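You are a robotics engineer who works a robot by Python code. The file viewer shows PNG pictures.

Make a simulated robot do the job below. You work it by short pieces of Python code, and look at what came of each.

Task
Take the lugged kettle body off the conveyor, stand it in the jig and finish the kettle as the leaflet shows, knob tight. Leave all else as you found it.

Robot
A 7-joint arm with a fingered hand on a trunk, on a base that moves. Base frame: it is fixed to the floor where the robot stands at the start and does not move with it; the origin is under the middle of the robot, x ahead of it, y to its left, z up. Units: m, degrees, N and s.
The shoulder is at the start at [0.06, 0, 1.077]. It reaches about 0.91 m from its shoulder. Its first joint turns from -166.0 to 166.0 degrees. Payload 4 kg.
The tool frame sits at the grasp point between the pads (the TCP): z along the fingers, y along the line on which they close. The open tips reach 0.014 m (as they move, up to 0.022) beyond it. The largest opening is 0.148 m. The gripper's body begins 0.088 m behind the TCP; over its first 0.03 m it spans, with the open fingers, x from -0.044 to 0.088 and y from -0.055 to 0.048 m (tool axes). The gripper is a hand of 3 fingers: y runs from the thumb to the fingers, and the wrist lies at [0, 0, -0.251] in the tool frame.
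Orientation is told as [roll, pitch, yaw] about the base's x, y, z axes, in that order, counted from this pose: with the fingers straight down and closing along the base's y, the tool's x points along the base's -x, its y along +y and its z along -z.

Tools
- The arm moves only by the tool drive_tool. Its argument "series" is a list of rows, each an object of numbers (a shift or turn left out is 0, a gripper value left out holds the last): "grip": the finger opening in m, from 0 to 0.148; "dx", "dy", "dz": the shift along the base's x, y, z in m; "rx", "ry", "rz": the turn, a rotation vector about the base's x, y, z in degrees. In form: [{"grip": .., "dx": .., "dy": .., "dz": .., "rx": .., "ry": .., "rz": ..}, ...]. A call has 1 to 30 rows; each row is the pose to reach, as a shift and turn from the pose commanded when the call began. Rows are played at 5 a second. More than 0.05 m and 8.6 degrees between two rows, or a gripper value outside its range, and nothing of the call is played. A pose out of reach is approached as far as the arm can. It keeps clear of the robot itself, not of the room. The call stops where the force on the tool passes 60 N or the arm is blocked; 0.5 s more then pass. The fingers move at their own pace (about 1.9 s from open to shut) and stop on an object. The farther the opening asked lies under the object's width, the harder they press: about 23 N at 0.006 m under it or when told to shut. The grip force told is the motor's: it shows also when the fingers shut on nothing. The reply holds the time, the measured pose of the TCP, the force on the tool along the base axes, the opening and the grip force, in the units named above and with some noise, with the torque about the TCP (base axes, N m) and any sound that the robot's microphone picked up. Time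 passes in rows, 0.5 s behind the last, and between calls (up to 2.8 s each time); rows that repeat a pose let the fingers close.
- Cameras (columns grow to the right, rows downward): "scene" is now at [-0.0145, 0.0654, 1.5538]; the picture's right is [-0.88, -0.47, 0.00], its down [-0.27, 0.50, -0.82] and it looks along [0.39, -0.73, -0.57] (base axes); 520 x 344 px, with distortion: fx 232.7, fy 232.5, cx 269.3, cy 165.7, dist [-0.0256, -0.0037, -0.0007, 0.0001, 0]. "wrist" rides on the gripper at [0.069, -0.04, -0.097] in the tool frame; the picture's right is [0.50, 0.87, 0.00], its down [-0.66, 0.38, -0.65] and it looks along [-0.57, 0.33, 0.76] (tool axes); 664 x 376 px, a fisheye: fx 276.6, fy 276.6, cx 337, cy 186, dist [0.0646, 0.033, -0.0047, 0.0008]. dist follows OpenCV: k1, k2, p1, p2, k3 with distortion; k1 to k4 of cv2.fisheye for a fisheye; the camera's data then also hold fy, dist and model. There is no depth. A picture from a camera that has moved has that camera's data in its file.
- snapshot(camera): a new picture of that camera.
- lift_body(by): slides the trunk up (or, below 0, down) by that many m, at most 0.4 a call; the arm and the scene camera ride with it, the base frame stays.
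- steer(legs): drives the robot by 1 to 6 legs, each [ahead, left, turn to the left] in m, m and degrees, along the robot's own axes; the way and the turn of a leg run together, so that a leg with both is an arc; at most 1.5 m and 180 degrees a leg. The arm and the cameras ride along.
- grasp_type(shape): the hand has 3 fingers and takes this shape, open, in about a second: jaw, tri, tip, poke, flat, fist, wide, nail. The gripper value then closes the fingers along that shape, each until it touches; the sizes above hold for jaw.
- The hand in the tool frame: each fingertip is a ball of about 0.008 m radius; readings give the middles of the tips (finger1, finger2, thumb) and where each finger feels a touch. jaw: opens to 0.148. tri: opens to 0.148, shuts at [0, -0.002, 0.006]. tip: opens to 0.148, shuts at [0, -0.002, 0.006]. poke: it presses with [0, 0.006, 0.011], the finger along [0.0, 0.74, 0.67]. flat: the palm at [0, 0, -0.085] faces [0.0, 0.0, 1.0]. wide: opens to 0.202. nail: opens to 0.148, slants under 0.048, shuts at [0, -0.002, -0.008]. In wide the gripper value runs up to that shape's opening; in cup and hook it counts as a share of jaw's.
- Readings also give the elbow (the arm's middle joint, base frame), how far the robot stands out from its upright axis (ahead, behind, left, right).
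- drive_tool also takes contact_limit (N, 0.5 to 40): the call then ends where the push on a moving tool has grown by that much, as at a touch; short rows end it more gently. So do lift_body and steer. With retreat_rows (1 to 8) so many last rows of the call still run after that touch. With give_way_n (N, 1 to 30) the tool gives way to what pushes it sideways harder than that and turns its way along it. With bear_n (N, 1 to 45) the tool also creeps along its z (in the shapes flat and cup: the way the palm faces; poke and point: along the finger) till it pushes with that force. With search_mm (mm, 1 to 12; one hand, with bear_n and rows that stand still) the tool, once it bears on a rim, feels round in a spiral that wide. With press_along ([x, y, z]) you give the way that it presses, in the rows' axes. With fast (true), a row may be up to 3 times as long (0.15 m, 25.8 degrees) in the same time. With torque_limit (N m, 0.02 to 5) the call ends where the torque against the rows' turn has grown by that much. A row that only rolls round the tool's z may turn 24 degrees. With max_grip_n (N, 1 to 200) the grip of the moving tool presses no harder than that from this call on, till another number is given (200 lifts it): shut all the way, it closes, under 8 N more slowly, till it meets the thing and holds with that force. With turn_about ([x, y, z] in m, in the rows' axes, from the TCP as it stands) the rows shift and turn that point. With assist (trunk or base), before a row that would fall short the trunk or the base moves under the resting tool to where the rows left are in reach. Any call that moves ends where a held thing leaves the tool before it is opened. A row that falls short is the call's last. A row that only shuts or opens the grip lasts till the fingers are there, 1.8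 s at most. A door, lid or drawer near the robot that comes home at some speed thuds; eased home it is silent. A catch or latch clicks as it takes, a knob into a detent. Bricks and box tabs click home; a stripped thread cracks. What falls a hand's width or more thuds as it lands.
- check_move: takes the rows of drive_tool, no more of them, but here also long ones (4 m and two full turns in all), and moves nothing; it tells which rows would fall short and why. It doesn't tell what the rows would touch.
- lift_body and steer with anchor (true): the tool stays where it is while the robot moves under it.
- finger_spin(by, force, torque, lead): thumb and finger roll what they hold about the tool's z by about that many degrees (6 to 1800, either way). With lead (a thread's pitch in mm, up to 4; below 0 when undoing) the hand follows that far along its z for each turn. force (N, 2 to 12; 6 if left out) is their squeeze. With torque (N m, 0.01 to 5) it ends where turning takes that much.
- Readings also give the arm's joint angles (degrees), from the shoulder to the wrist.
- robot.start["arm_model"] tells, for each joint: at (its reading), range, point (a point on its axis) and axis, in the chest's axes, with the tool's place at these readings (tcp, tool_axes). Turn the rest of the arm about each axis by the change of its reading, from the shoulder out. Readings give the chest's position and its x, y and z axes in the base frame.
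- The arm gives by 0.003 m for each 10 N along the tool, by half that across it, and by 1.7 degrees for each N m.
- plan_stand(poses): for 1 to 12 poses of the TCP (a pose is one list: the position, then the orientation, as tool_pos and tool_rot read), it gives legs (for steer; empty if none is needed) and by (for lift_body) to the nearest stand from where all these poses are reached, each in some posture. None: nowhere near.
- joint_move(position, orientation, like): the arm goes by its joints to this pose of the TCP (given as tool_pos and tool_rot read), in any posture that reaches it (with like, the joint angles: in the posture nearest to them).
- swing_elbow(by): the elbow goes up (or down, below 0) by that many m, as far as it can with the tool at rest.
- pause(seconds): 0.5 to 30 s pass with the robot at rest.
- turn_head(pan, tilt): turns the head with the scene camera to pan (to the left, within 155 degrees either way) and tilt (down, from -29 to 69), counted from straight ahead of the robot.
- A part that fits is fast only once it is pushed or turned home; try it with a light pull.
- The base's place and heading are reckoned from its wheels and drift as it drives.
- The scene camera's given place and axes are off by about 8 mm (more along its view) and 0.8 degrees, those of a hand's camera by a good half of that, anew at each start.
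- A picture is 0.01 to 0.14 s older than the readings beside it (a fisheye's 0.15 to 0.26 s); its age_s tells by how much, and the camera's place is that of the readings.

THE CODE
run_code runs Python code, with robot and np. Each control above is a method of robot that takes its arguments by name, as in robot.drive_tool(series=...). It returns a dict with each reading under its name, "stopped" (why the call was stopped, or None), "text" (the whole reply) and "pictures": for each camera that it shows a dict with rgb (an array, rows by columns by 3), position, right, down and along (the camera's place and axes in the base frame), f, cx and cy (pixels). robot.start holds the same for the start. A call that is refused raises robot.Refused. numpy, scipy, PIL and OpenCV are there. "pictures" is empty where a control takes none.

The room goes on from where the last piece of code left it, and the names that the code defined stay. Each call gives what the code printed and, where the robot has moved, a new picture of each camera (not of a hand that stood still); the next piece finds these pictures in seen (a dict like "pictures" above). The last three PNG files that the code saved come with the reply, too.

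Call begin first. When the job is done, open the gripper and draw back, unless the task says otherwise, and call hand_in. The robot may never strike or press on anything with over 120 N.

Request:
begin()

```text
The code runs in /workdir/runs/start0.
time: 0.0
tool_pos: [0.4418, -0.1353, 1.1084]
tool_rot: [0.0, 0.0, 0.1]
force: [-0.7, -0.7, 0.2]
moment: [-0.03, 0.0, 0.0]
finger_gap: 0.1478
grasp_force: 0.0
shape: jaw
fingertips: [[0.0705, 0.0407, 0.006], [-0.071, 0.0407, 0.0054], [-0.001, -0.0824, 0.0059]]
joint angles: [66.6, 12.6, 55.1, 96.7, -10.6, 76.2, -99.6]
elbow: [0.1224, -0.077, 1.3996]
trunk travel left (down, up): [-0.512, 0.078]
robot x, y, heading: [-0.0019, -0.0027, -0.3]
stands out: [0.524, 0.285, 0.367, 0.261]
chest position: [-0.0006, -0.0001, 1.0767]
chest axes: [[1.0, 0.0, 0.0], [0.0, 1.0, 0.0], [0.0, 0.0, 1.0]]
head pan, tilt: [-62.1, 34.6]
at 0 s; pictures: scene, wrist
```

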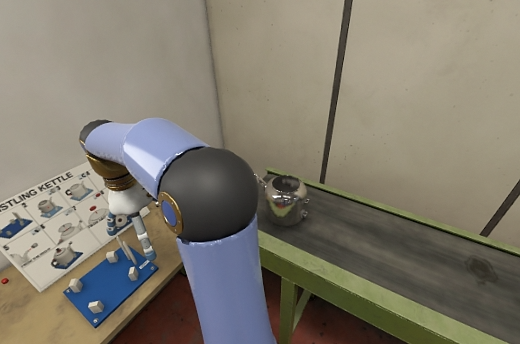

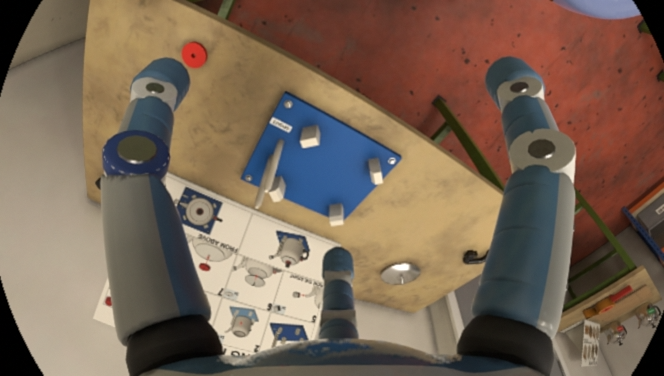

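```python
import cv2, json
from PIL import Image
print({k:(v if k not in('pictures',) else '...') for k,v in robot.start.items()})
for c,p in robot.start['pictures'].items():
    print(c,{k:(v if k!='rgb' else v.shape) for k,v in p.items()})
def save(p,name,scale=2,crop=None):
    im=p['rgb'] if isinstance(p,dict) else p
    if crop: im=im[crop[1]:crop[3],crop[0]:crop[2]]
    im=cv2.resize(im,None,fx=scale,fy=scale,interpolation=cv2.INTER_CUBIC)
    Image.fromarray(im).save(name)
save(robot.start['pictures']['scene'],'a.png',3)
save(robot.start['pictures']['wrist'],'b.png',2.5)
```

```text
{'stopped': None, 'text': 'time: 0.0\ntool_pos: [0.4418, -0.1353, 1.1084]\ntool_rot: [0.0, 0.0, 0.1]\nforce: [-0.7, -0.7, 0.2]\nmoment: [-0.03, 0.0, 0.0]\nfinger_gap: 0.1478\ngrasp_force: 0.0\nshape: jaw\nfingertips: [[0.0705, 0.0407, 0.006], [-0.071, 0.0407, 0.0054], [-0.001, -0.0824, 0.0059]]\njoint angles: [66.6, 12.6, 55.1, 96.7, -10.6, 76.2, -99.6]\nelbow: [0.1224, -0.077, 1.3996]\ntrunk travel left (down, up): [-0.512, 0.078]\nrobot x, y, heading: [-0.0019, -0.0027, -0.3]\nstands out: [0.524, 0.285, 0.367, 0.261]\nchest position: [-0.0006, -0.0001, 1.0767]\nchest axes: [[1.0, 0.0, 0.0], [0.0, 1.0, 0.0], [0.0, 0.0, 1.0]]\nhead pan, tilt: [-62.1, 34.6]', 'time': 0.0, 'tool_pos': [0.4418, -0.1353, 1.1084], 'tool_rot': [0.0, 0.0, 0.1], 'force': [-0.7, -0.7, 0.2], 'moment': [-0.03, 0.0, 0.0], 'finger_gap': 0.1478, 'grasp_force': 0.0, 'shape': 'jaw', 'fingertips': [[0.0705, 0.0407, 0.006], [-0.071, 0.0407, 0.0054], [-0.001, -0.0824, 0.0059]], 'joint angles': [66.6, 12.6, 55.1, 96.7, -10.6, 76.2, -99.6], 'elbow': [0.1224, -0.077, 1.3996], 'trunk travel left (down, up)': [-0.512, 0.078], 'robot x, y, heading': [-0.0019, -0.0027, -0.3], 'stands out': [0.524, 0.285, 0.367, 0.261], 'chest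 position': [-0.0006, -0.0001, 1.0767], 'chest axes': [[1.0, 0.0, 0.0], [0.0, 1.0, 0.0], [0.0, 0.0, 1.0]], 'head pan, tilt': [-62.1, 34.6], 'pictures': '...', 'arm_model': {'at': [66.64, 12.63, 55.1, 96.74, -10.64, 76.19, -99.63], 'range': [[-164.0, 164.0], [-84.0, 118.0], [-147.0, 147.0], [2.0, 147.0], [-164.0, 164.0], [-115.0, 115.0], [-172.0, 172.0]], 'point': [[0.06, 0.0, -0.1617], [0.06, 0.0, 0.0002], [0.0687, -0.0203, 0.0987], [0.1247, -0.0744, 0.3241], [0.2311, -0.0993, 0.3342], [0.4417, -0.1351, 0.2817], [0.4417, -0.1351, 0.2117]], 'axis': [[0.0, 0.0, -1.0], [0.918, 0.3966, 0.0], [0.0867, -0.2007, 0.9758], [0.2079, 0.9616, 0.1793], [0.9574, -0.1625, -0.2387], [0.1674, 0.9859, 0.0001], [0.0, 0.0001, -1.0]], 'slides': [False, False, False, False, False, False, False], 'tcp': [0.4416, -0.135, 0.0311], 'tool_axes': [[-1.0, 0.0, 0.0], [0.0, 1.0, 0.0001], [0.0, 0.0001, -1.0]]}}
scene {'position': array([-0.0145,  0.0654,  1.5538]), 'right': array([-0.8834, -0.4686,  0.    ]), 'down': array([-0.2659,  0.5011, -0.8235]), 'along': array([ 0.3859, -0.7275, -0.5673]), 'f': 232.7, 'cx': 269.3, 'cy': 165.7, 'fy': 232.5, 'dist': array([-0.0256, -0.0037, -0.0007,  0.0001,  0.    ]), 'model': 'radial', 'age_s': 0.031, 'rgb': (344, 520, 3)}
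wrist {'position': array([ 0.373 , -0.1758,  1.2049]), 'right': array([-4.994e-01,  8.664e-01,  4.000e-04]), 'down': array([0.6557, 0.3777, 0.6538]), 'along': array([ 0.5663,  0.3267, -0.7567]), 'f': 276.6, 'cx': 337.0, 'cy': 186.0, 'fy': 276.6, 'dist': array([ 0.0646,  0.033 , -0.0047,  0.0008]), 'model': 'fisheye', 'age_s': 0.186, 'rgb': (376, 664, 3)}
at 0 s; pictures: a.png, b.png
```

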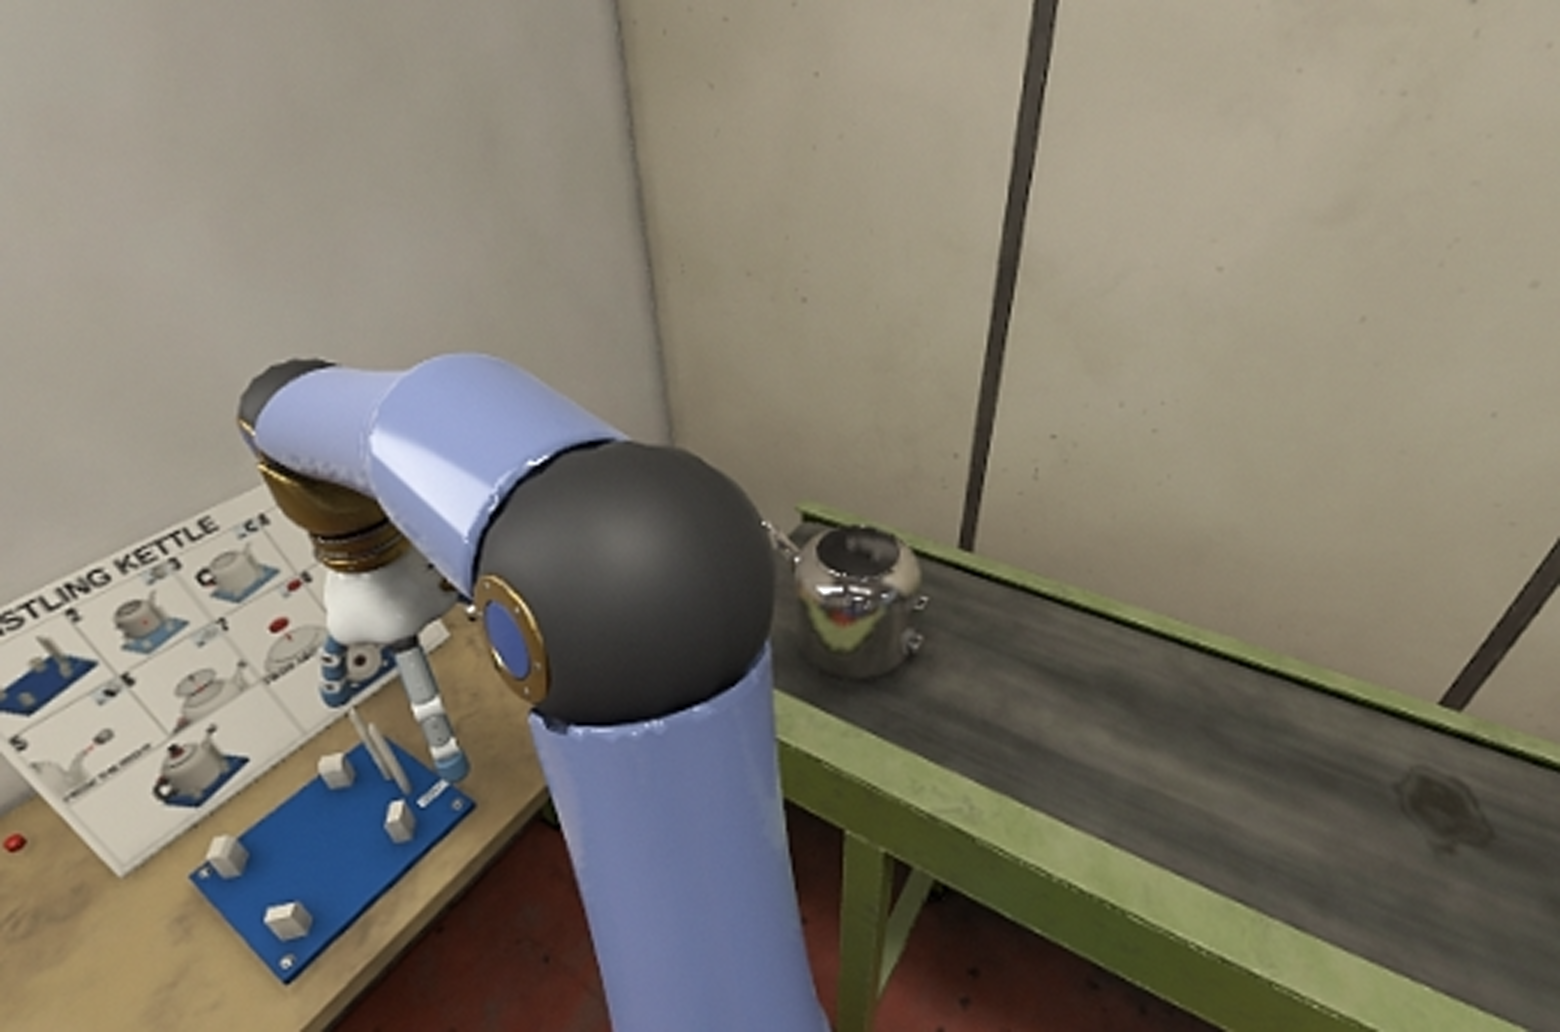

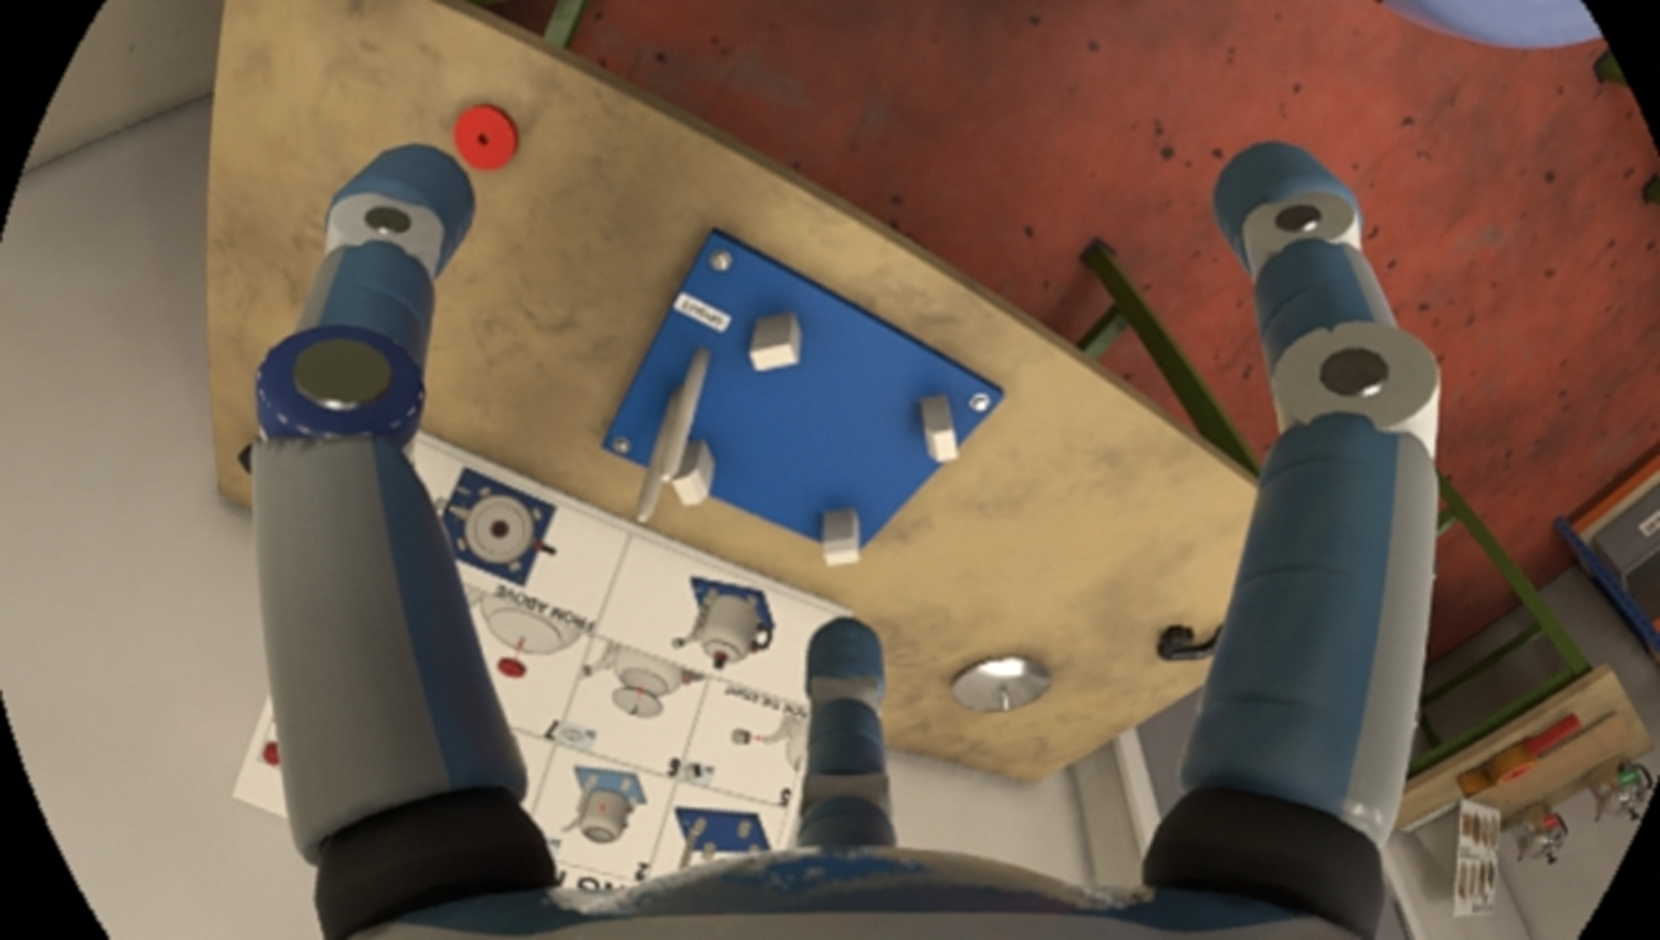

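```python
r=robot.snapshot(camera='scene'); print(r['text'])
save(r['pictures']['scene'],'a.png',2)
r=robot.turn_head(pan=-100,tilt=35); print(r['text'], r['pictures'].keys())
p=robot.snapshot(camera='scene')['pictures']['scene']; save(p,'b.png',2)
r=robot.turn_head(pan=0,tilt=45)
p=robot.snapshot(camera='scene')['pictures']['scene']; save(p,'c.png',3)
```

```text
taken
time: 1.4
tool_pos: [0.4418, -0.1353, 1.1084]
tool_rot: [0.0, 0.0, 0.1]
force: [0.5, 0.0, 0.2]
moment: [0.04, 0.01, 0.03]
finger_gap: 0.1478
grasp_force: 0.0
shape: jaw
fingertips: [[0.0705, 0.0407, 0.006], [-0.071, 0.0407, 0.0054], [-0.001, -0.0824, 0.0059]]
joint angles: [66.6, 12.6, 55.1, 96.7, -10.6, 76.2, -99.6]
elbow: [0.1224, -0.077, 1.3996]
trunk travel left (down, up): [-0.512, 0.078]
robot x, y, heading: [-0.0019, -0.0027, -0.3]
stands out: [0.524, 0.285, 0.333, 0.261]
chest position: [-0.0006, -0.0001, 1.0767]
chest axes: [[1.0, 0.0, 0.0], [0.0, 1.0, 0.0], [0.0, 0.0, 1.0]]
head pan, tilt: [-100.1, 35.1] dict_keys([])
at 4 s; pictures: scene, wrist, a.png, b.png, c.png
```

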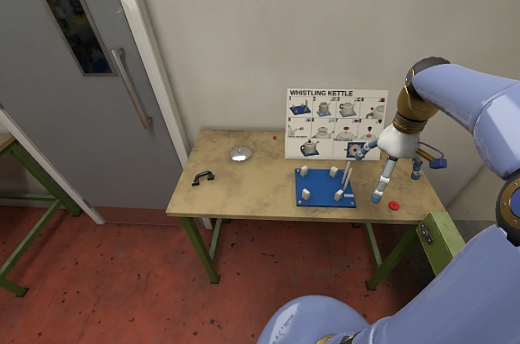

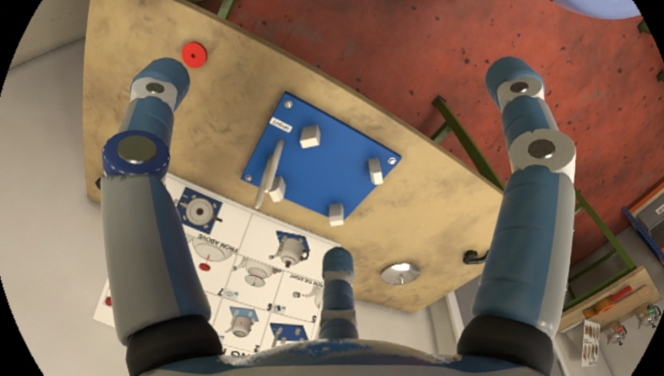

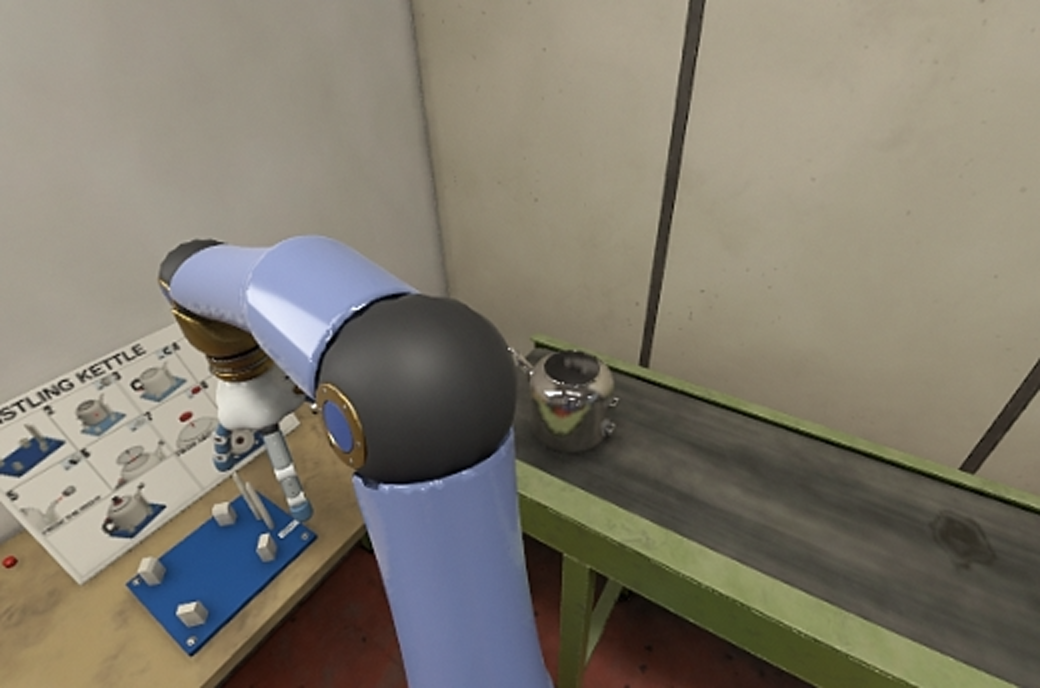

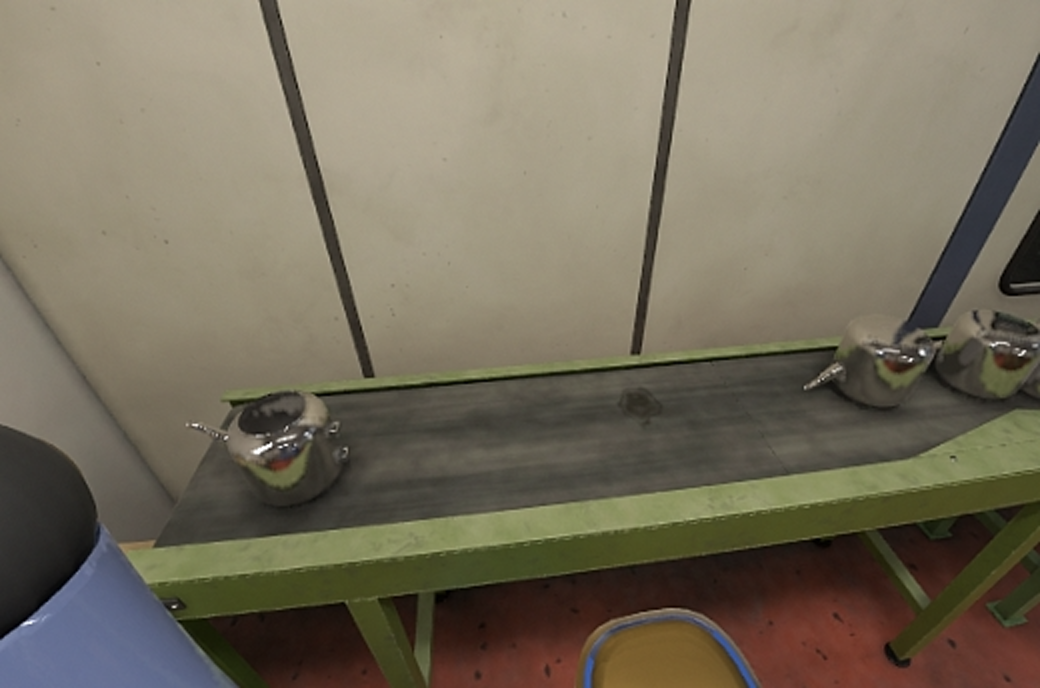

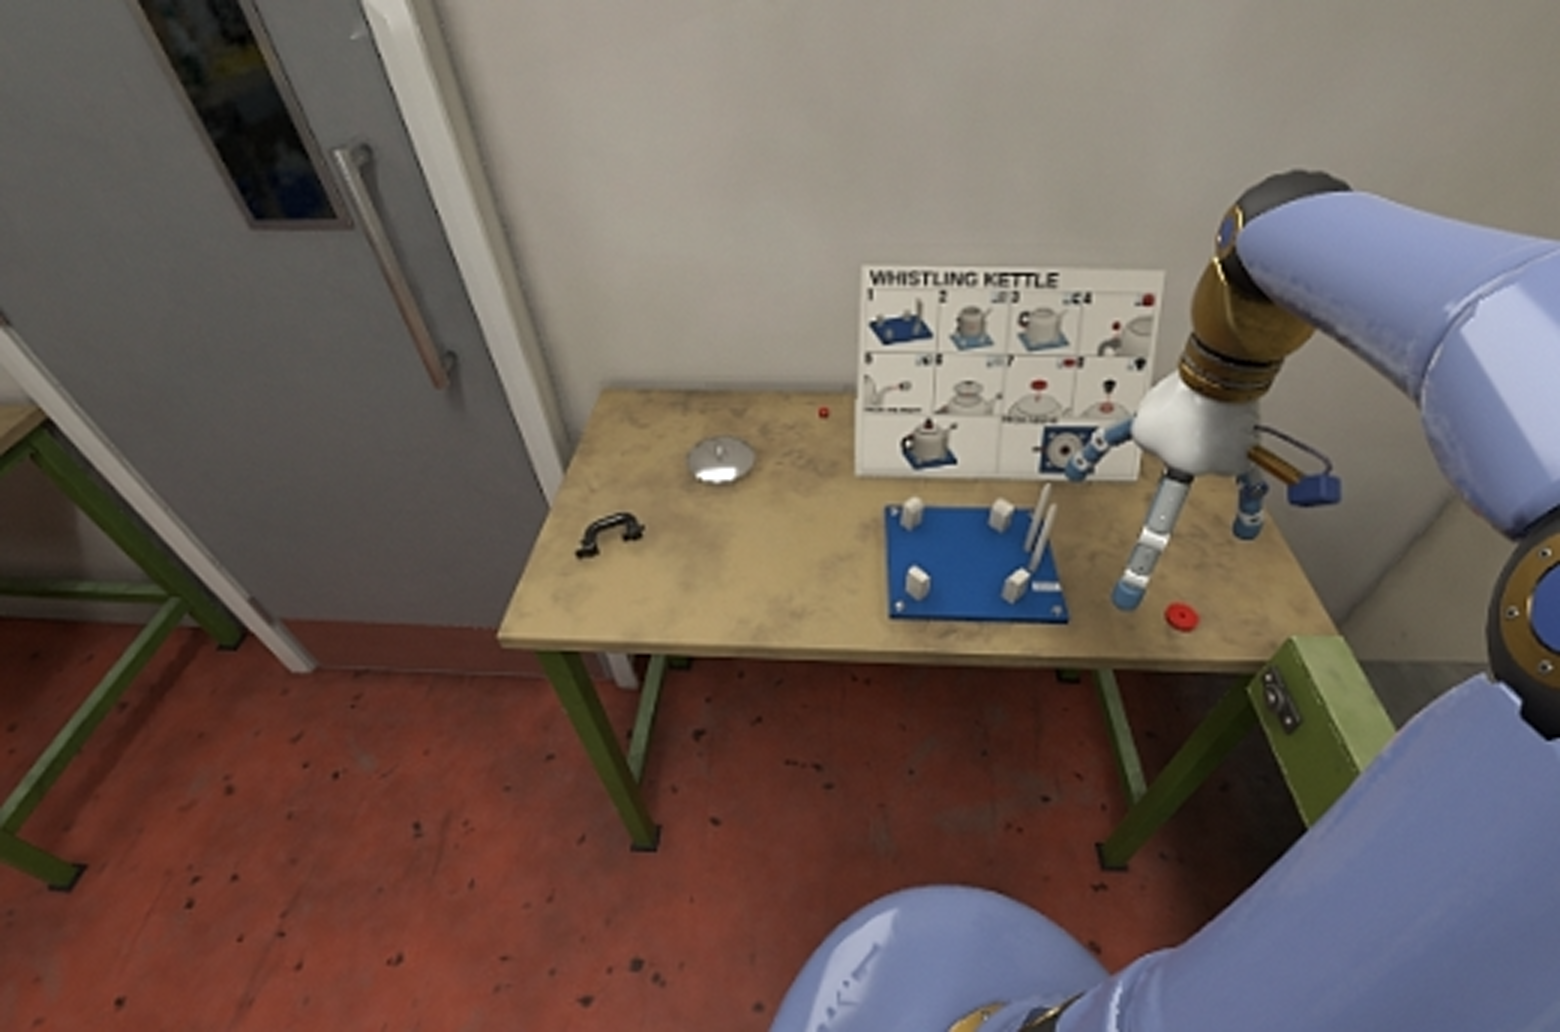

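```python
from scipy.spatial.transform import Rotation as Rot
R0=np.diag([-1.,1,-1])
def rpy2R(rpy): return Rot.from_euler('xyz',rpy,degrees=True).as_matrix()@R0
def R2rpy(R): return Rot.from_matrix(R@R0.T).as_euler('xyz',degrees=True)
def Kof(p): return np.array([[p['f'],0,p['cx']],[0,p['fy'],p['cy']],[0,0,1.]])
def camR(p): 
    M=np.array([p['right'],p['down'],p['along']]).T
    u,s,vt=np.linalg.svd(M); return u@vt
def ray(p,u,v):
    pt=np.array([[[u,v]]],float)
    if p['model']=='fisheye': n=cv2.fisheye.undistortPoints(pt,Kof(p),np.array(p['dist'],float).reshape(4,1))[0,0]
    else: n=cv2.undistortPoints(pt,Kof(p),np.array(p['dist'],float))[0,0]
    d=camR(p)@np.array([n[0],n[1],1]); return np.array(p['position'],float),d/np.linalg.norm(d)
def proj(p,X):
    X=np.atleast_2d(np.array(X,float)); c=(X-p['position'])@camR(p)
    if p['model']=='fisheye':
        r=np.hypot(c[:,0],c[:,1])+1e-12; th=np.arctan2(r,c[:,2]); k=p['dist']
        td=th*(1+k[0]*th**2+k[1]*th**4+k[2]*th**6+k[3]*th**8)
        return np.c_[p['f']*td*c[:,0]/r+p['cx'],p['fy']*td*c[:,1]/r+p['cy']]
    return cv2.projectPoints(c,np.zeros(3),np.zeros(3),Kof(p),np.array(p['dist'],float))[0][:,0]
def onz(p,u,v,z):
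    o,d=ray(p,u,v); return o+d*(z-o[2])/d[2]
def tri(obs):
    A=np.zeros((3,3));b=np.zeros(3);rs=[]
    for p,u,v in obs:
        o,d=ray(p,u,v); M=np.eye(3)-np.outer(d,d); A+=M;b+=M@o;rs.append((o,M))
    X=np.linalg.solve(A,b); return X.round(4),[round(float(np.linalg.norm(M@(X-o))),4) for o,M in rs]
def snap(c): return robot.snapshot(camera=c)['pictures'][c]
S0=seen['scene'];W0=seen['wrist']
s=lambda u,v:(S0,(u+.5)/3-.5,(v+.5)/3-.5); w=lambda u,v:(W0,(u+.5)/2.5-.5,(v+.5)/2.5-.5)
print('washer',tri([s(1181,617),w(485,137)]))
print('jig FR',tri([s(1057,610),w(720,260)]))
print('jig FL',tri([s(899,606),w(979,402)]))
print('jig BR',tri([s(1028,513),w(621,444)]))
print('lid',tri([s(720,460),w(1001,684)]))
print('leaf BL',tri([s(856,475),w(850,612)]))
print('leaf TR',tri([s(1164,271),w(234,796)]))
print('bench BL',tri([s(603,390),w(1035,781)]))
print(S0['position'],S0['along'])
```

```text
washer (array([ 0.5506, -0.3206,  0.8045]), [0.0052, 0.0052])
jig FR (array([ 0.55  , -0.1576,  0.8231]), [0.005, 0.005])
jig FL (array([0.5582, 0.0391, 0.8212]), [0.0048, 0.0048])
jig BR (array([ 0.7216, -0.1621,  0.8183]), [0.0032, 0.0032])
lid (array([0.8383, 0.289 , 0.8181]), [0.0053, 0.0053])
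leaf BL (array([0.8006, 0.0804, 0.8218]), [0.0054, 0.0054])
leaf TR (array([ 0.9158, -0.3325,  1.0881]), [0.0006, 0.0006])
bench BL (array([1.0256, 0.5105, 0.8149]), [0.0059, 0.0059])
[0.0288 0.1511 1.5369] [ 7.070e-01  5.000e-04 -7.072e-01]
at 4 s; pictures: none, as the robot has not moved
```

```python
LAST=[robot.start]
def rec(r,show=True):
    if 'tool_pos' in r: LAST[0]=r
    if show: brief(r)
    return r
def brief(r):
    lines=r['text'].split('\n')
    skip=('fingertips','elbow','trunk travel','stands out','chest','head pan','robot x','shape','time')
    print(' | '.join(l for l in lines if not l.startswith(skip)))
def cur():
    r=LAST[0]; return np.array(r['tool_pos'],float),rpy2R(r['tool_rot'])
def rows_to(pos=None,R=None,grip=None,step=0.03,astep=6.,nmin=1,start=None):
    p0,Rc=cur() if start is None else start
    d=np.zeros(3) if pos is None else np.array(pos,float)-p0
    rv=np.zeros(3) if R is None else Rot.from_matrix(R@Rc.T).as_rotvec(degrees=True)
    n=max(nmin,int(np.ceil(np.linalg.norm(d)/step)),int(np.ceil(np.linalg.norm(rv)/astep)))
    rows=[]
    for i in range(1,n+1):
        t=i/n; row=dict(zip(('dx','dy','dz','rx','ry','rz'),[float(x) for x in np.r_[d*t,rv*t]]))
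        if grip is not None: row['grip']=grip
        rows.append(row)
    return rows
def go(pos=None,R=None,grip=None,step=0.03,astep=6.,show=True,**kw):
    for it in range(8):
        rows=rows_to(pos,R,grip,step,astep)
        r=rec(robot.drive_tool(series=rows[:30],**kw),False)
        if r['stopped'] or len(rows)<=30: break
    if show: brief(r)
    return r
def chk(pos,R=None):
    rows=rows_to(pos,R,step=0.15,astep=20)
    print(robot.check_move(series=rows)['text'])
def rel(dx=0,dy=0,dz=0,rx=0,ry=0,rz=0,grip=None,step=0.03,astep=6.,hold=0,show=True,**kw):
    d=np.array([dx,dy,dz],float);rv=np.array([rx,ry,rz],float)
    n=max(1,int(np.ceil(np.linalg.norm(d)/step-1e-9)),int(np.ceil(np.linalg.norm(rv)/astep-1e-9)))
    rows=[]
    for i in list(range(1,n+1))+[n]*hold:
        t=i/n; row=dict(zip(('dx','dy','dz','rx','ry','rz'),[float(x) for x in np.r_[d*t,rv*t]]))
        if grip is not None: row['grip']=float(grip)
        rows.append(row)
    return rec(robot.drive_tool(series=rows,**kw),show)
Rz=lambda a:Rot.from_euler('z',a,degrees=True).as_matrix()
Ry=lambda a:Rot.from_euler('y',a,degrees=True).as_matrix()
Rx=lambda a:Rot.from_euler('x',a,degrees=True).as_matrix()
Rl=Ry(-45)@Rz(-30)@R0
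print(Rl[:,2])
chk([0.70,-0.125,1.07],Rl)
r=go([0.68,-0.125,1.08],Rl)
rec(robot.grasp_type(shape='wide'))
p=snap('wrist'); Image.fromarray(cv2.resize(p['rgb'][::-1,::-1],None,fx=2.5,fy=2.5,interpolation=cv2.INTER_CUBIC)).save('a.png')
```

```text
[ 0.70710678  0.         -0.70710678]
every row is in reach
fingertips at the last pose, as now bent (base frame): [[0.675, -0.054, 1.037], [0.762, -0.125, 1.124], [0.675, -0.196, 1.036]]
tool_pos: [0.6779, -0.1253, 1.0813] | tool_rot: [26.7, -37.6, -39.4] | force: [0.3, -0.7, -0.4] | moment: [0.04, 0.01, 0.0] | finger_gap: 0.1478 | grasp_force: 0.1 | joint angles: [45.8, 25.7, 39.4, 96.8, -14.9, 19.0, -63.5] | joints allow a turn about the tool's z of: [290.0, -150.0]
tool_pos: [0.6778, -0.1255, 1.0813] | tool_rot: [26.7, -37.7, -39.4] | force: [-0.8, 0.6, -0.4] | moment: [-0.01, 0.02, 0.01] | finger_gap: 0.2018 | grasp_force: 0.1 | joint angles: [45.7, 25.6, 39.3, 96.9, -15.0, 18.9, -63.4]
at 7 s; pictures: scene, wrist, a.png
```

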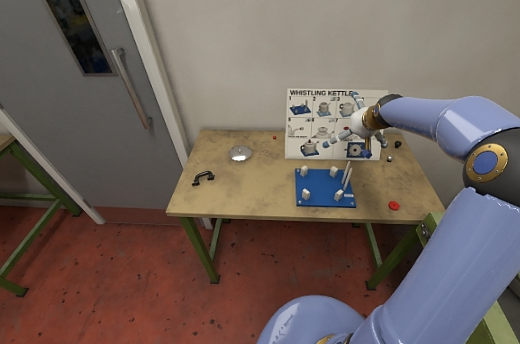

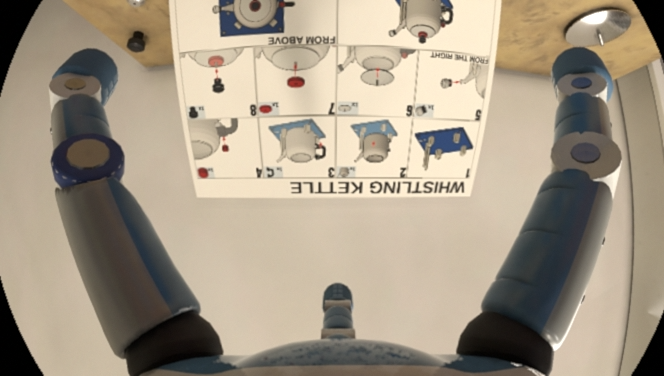

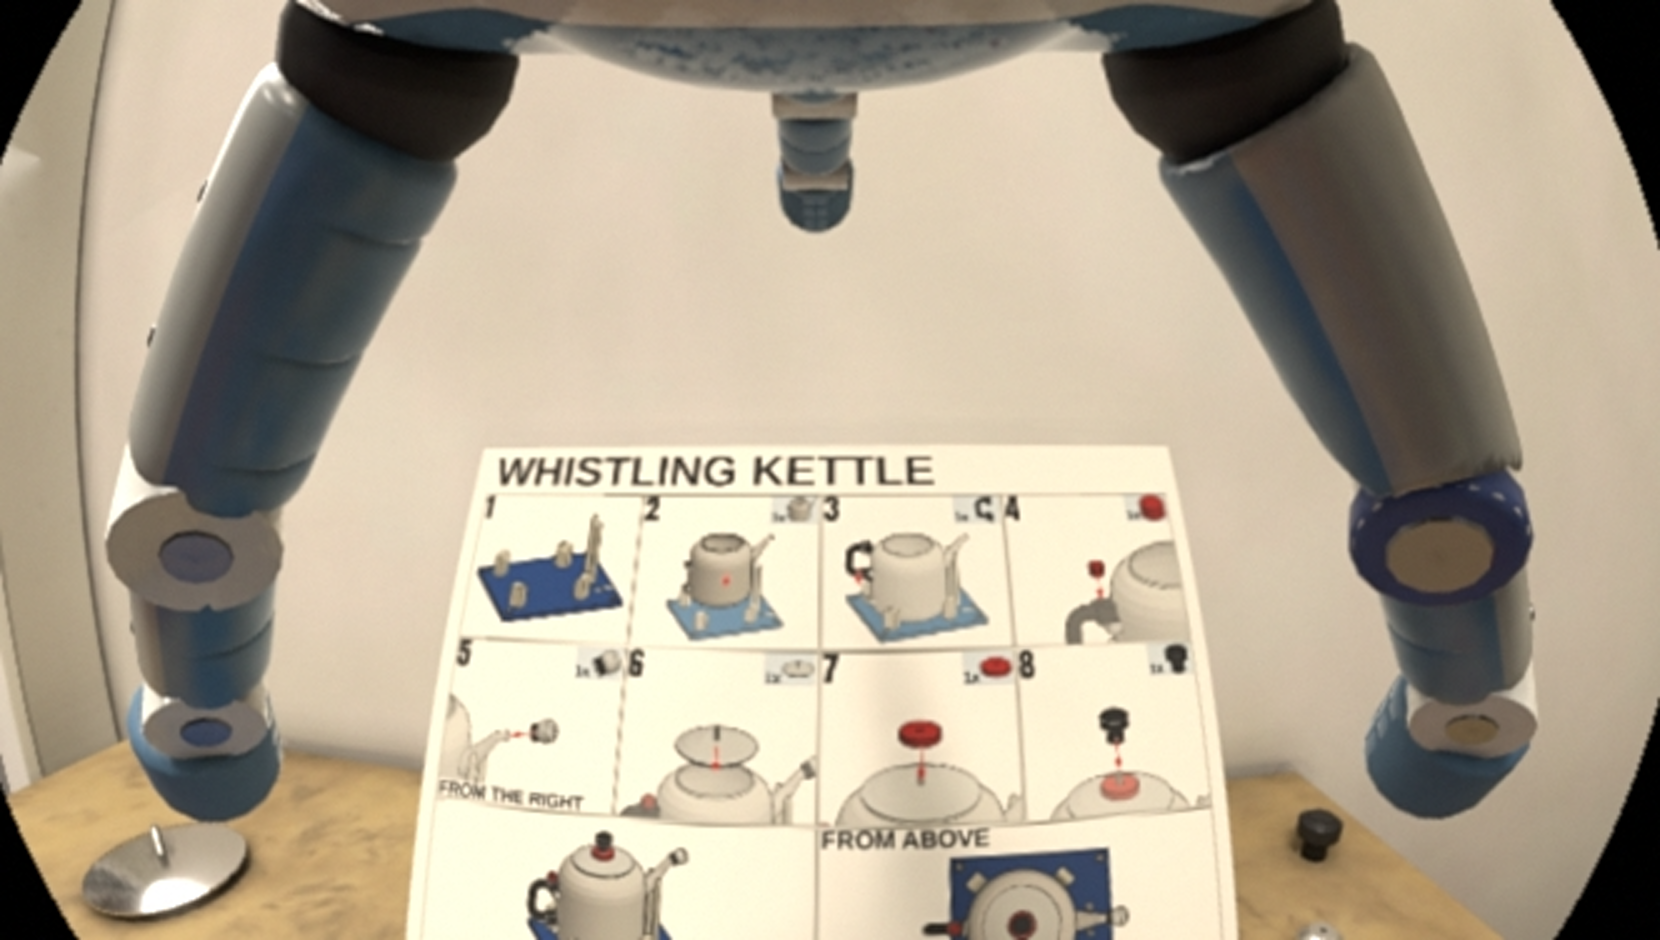

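```python
WL0=p
def virt(p,target,f=1200,size=(1200,900),up=(0,0,1)):
    a=np.array(target,float)-p['position']; a/=np.linalg.norm(a)
    rt=np.cross(a,up); rt/=np.linalg.norm(rt); dn=np.cross(a,rt)
    W,H=size; uu,vv=np.meshgrid(np.arange(W)-W/2,np.arange(H)-H/2)
    X=p['position']+a+uu.reshape(-1,1)/f*rt+vv.reshape(-1,1)/f*dn
    m=proj(p,X).astype(np.float32).reshape(H,W,2)
    im=cv2.remap(p['rgb'],m[...,0],m[...,1],cv2.INTER_CUBIC)
    return dict(rgb=im,position=np.array(p['position']),right=rt,down=dn,along=a,f=f,fy=f,cx=W/2,cy=H/2,dist=np.zeros(5),model='radial')
def plane(p,o,ex,ey,W,H,res):
    uu,vv=np.meshgrid(np.arange(W),np.arange(H))
    X=np.array(o)+uu.reshape(-1,1)*res*np.array(ex)+vv.reshape(-1,1)*res*np.array(ey)
    m=proj(p,X).astype(np.float32).reshape(H,W,2)
    return cv2.remap(p['rgb'],m[...,0],m[...,1],cv2.INTER_CUBIC)
def avg(c,n=4):
    ps=[snap(c) for i in range(n)]
    q=dict(ps[-1]); q['rgb']=np.mean([x['rgb'].astype(float) for x in ps],0).round().astype(np.uint8); return q
def wr(im,name): Image.fromarray(im['rgb'] if isinstance(im,dict) else im).save(name)
Rl2=Ry(-38)@Rz(-30)@R0
go([0.765,-0.04,1.015],Rl2)
WL1=avg('wrist')
go([0.765,-0.21,1.015],Rl2)
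WL2=avg('wrist')
ey=-np.array([0.115,0,0.266]);ey/=np.linalg.norm(ey)
wr(plane(WL1,[0.92,0.10,1.10],[0,-1,0],ey,1300,1500,0.0002),'a.png')
wr(plane(WL2,[0.92,-0.09,1.10],[0,-1,0],ey,1300,1500,0.0002),'b.png')
```

```text
tool_pos: [0.7658, -0.0397, 1.0117] | tool_rot: [21.4, -32.1, -36.1] | force: [-0.3, 0.0, -0.1] | moment: [-0.02, 0.04, 0.02] | finger_gap: 0.2018 | grasp_force: 0.0 | joint angles: [18.0, 41.9, 23.1, 74.8, -24.3, 29.0, -48.3] | joints allow a turn about the tool's z of: [270.0, -150.0]
tool_pos: [0.7651, -0.2093, 1.0168] | tool_rot: [21.2, -32.2, -36.3] | force: [-0.2, 0.1, -0.6] | moment: [-0.01, 0.0, 0.0] | finger_gap: 0.2018 | grasp_force: 0.1 | joint angles: [36.9, 50.5, 33.1, 61.4, -19.1, 37.2, -71.0] | joints allow a turn about the tool's z of: [280.0, -120.0]
at 10 s; pictures: scene, wrist, a.png, b.png
```

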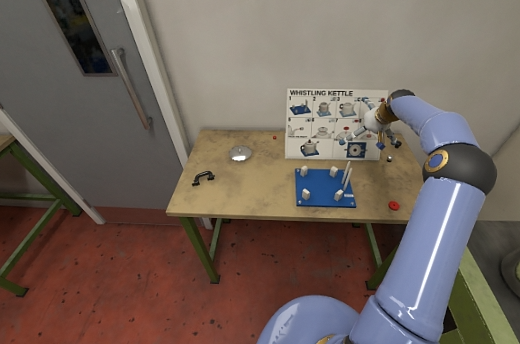

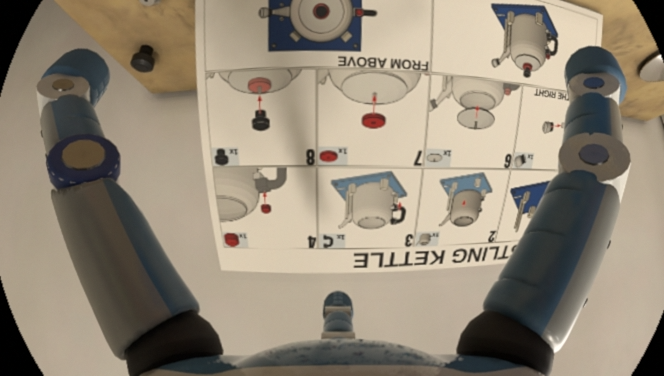

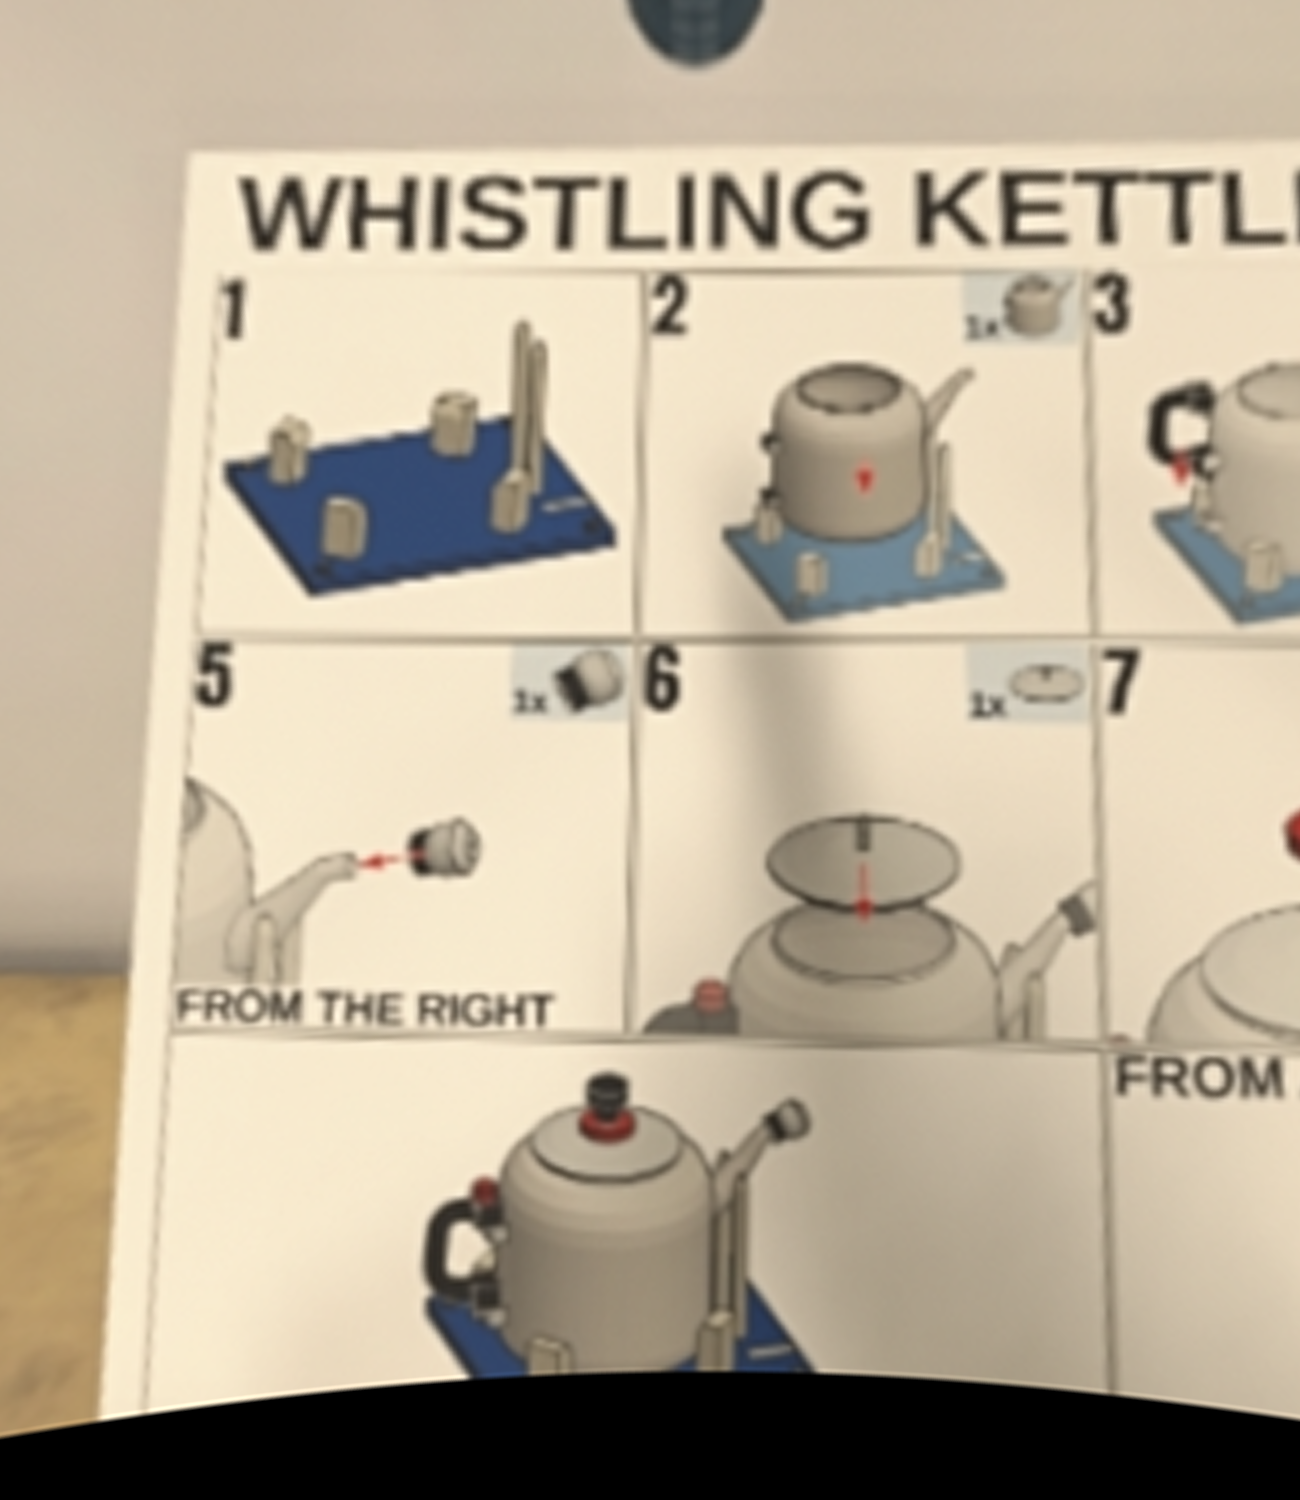

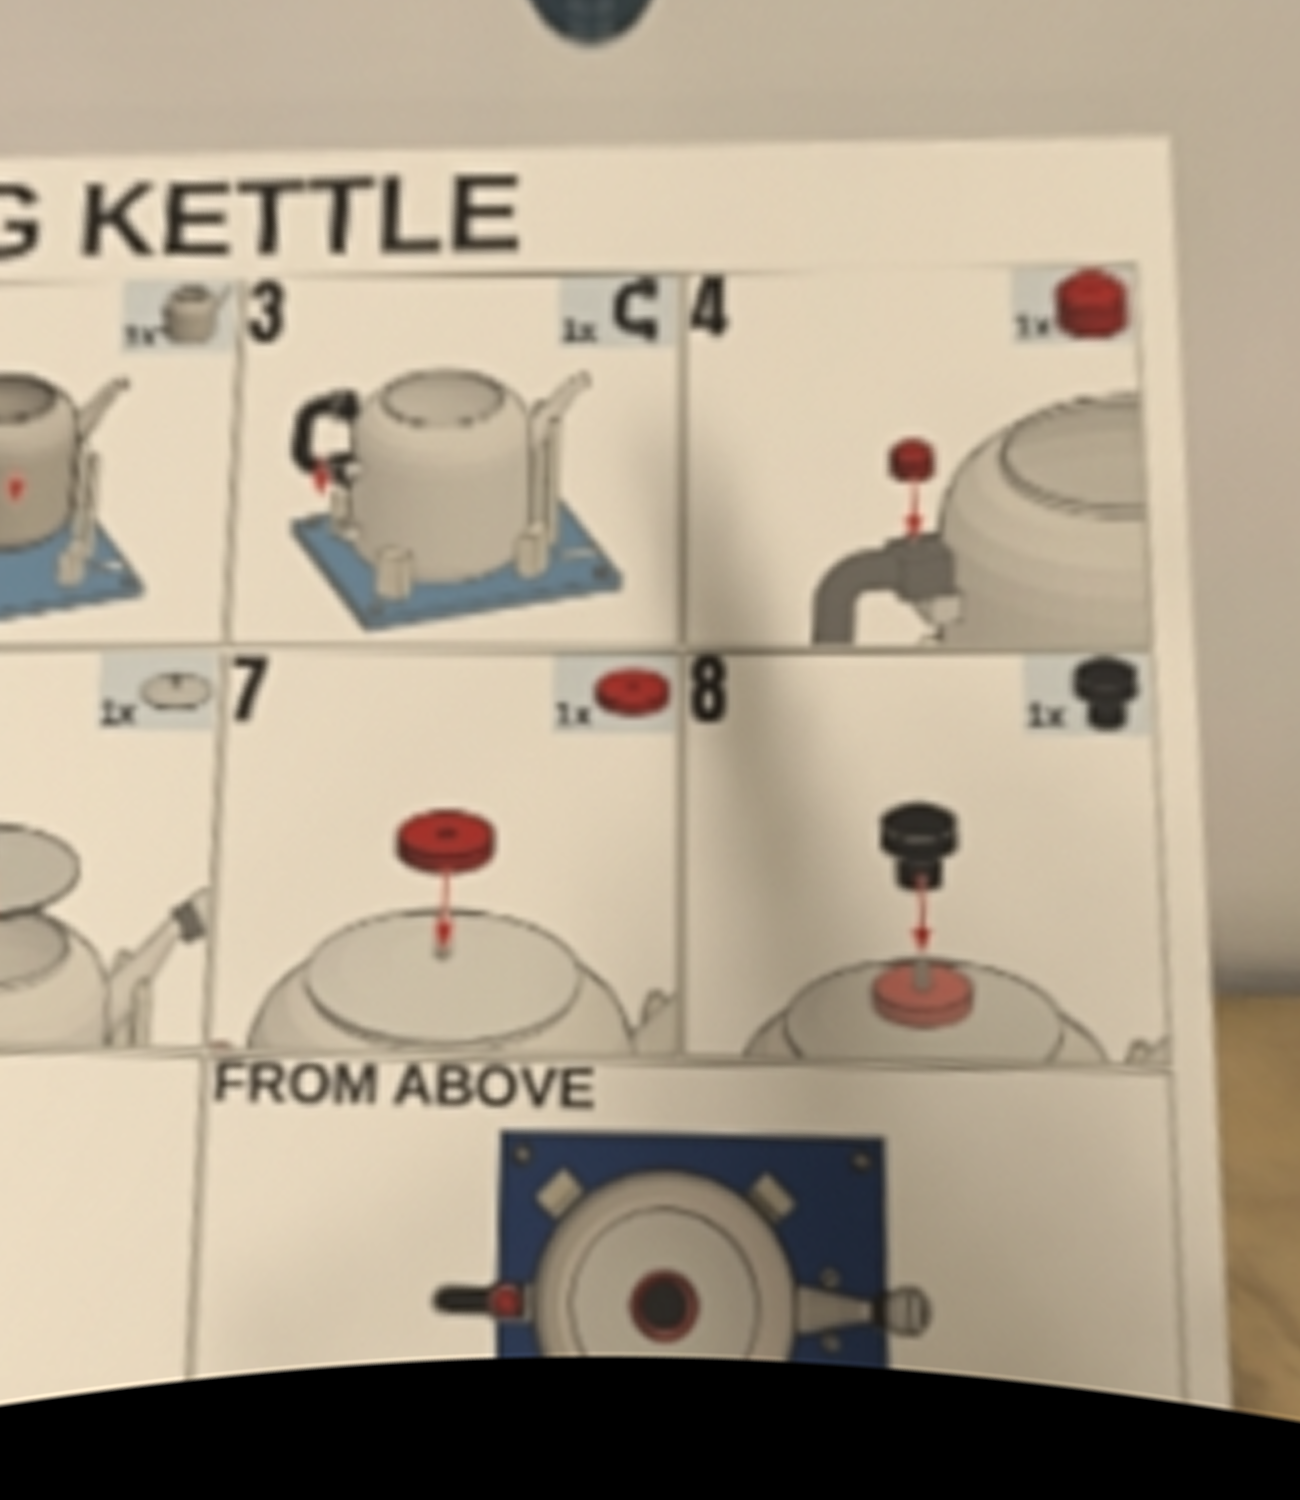

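```python
go([0.60,-0.15,1.10],Rz(-30)@R0)
CAL=[]
def grab(n=2):
    rec(robot.pause(seconds=0.5),False)
    p=avg('wrist',n); p['tool']=cur(); return p
poses=[([0.60,-0.15,1.06],Rz(-30)),([0.58,0.05,1.04],Rz(-30)),([0.58,0.05,1.04],Rz(-90)),([0.56,0.0,1.06],Ry(15)@Rz(-120)),
([0.52,-0.05,1.05],Ry(20)@Rz(-30)),([0.55,-0.2,1.05],Rz(20)),([0.55,-0.22,1.02],Rz(55)),([0.56,-0.1,1.04],Rx(-20)@Rz(55))]
for P,R in poses:
    r=go(P,R@R0,show=False); print(r['stopped'],r['tool_pos'],r['joint angles'])
    CAL.append(grab())
mos=np.vstack([np.hstack([CAL[i]['rgb'],CAL[i+1]['rgb']]) for i in range(0,8,2)]); wr(mos,'a.png')
```

```text
tool_pos: [0.6025, -0.1508, 1.1005] | tool_rot: [0.0, -0.3, -30.1] | force: [0.4, -0.5, 0.0] | moment: [-0.01, 0.05, 0.02] | finger_gap: 0.2018 | grasp_force: 0.1 | joint angles: [30.0, 41.2, 31.5, 52.0, -20.3, 90.9, -65.6] | joints allow a turn about the tool's z of: [250.0, -110.0]
None [0.6004, -0.1504, 1.0599] [31.5, 40.6, 31.1, 60.7, -20.0, 83.6, -64.4]
None [0.5786, 0.0503, 1.0396] [15.4, 33.5, 32.9, 76.9, -18.0, 74.8, -42.5]
None [0.5798, 0.0528, 1.0391] [8.1, 31.8, 21.3, 76.4, -11.3, 73.7, 13.5]
None [0.5608, -0.0019, 1.0613] [7.1, 39.9, 13.3, 59.1, -7.5, 97.2, 34.4]
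None [0.5192, -0.0496, 1.0488] [23.8, 38.6, 32.3, 69.0, -17.3, 97.5, -53.4]
None [0.55, -0.1993, 1.0524] [48.0, 37.4, 43.8, 72.6, -25.5, 79.6, -115.9]
None [0.5522, -0.221, 1.0178] [52.6, 42.5, 49.2, 74.0, -31.4, 77.2, -149.7]
None [0.5572, -0.1002, 1.0381] [32.2, 32.9, 45.2, 85.6, -44.0, 77.8, -123.5]
at 32 s; pictures: scene, wrist, a.png
```

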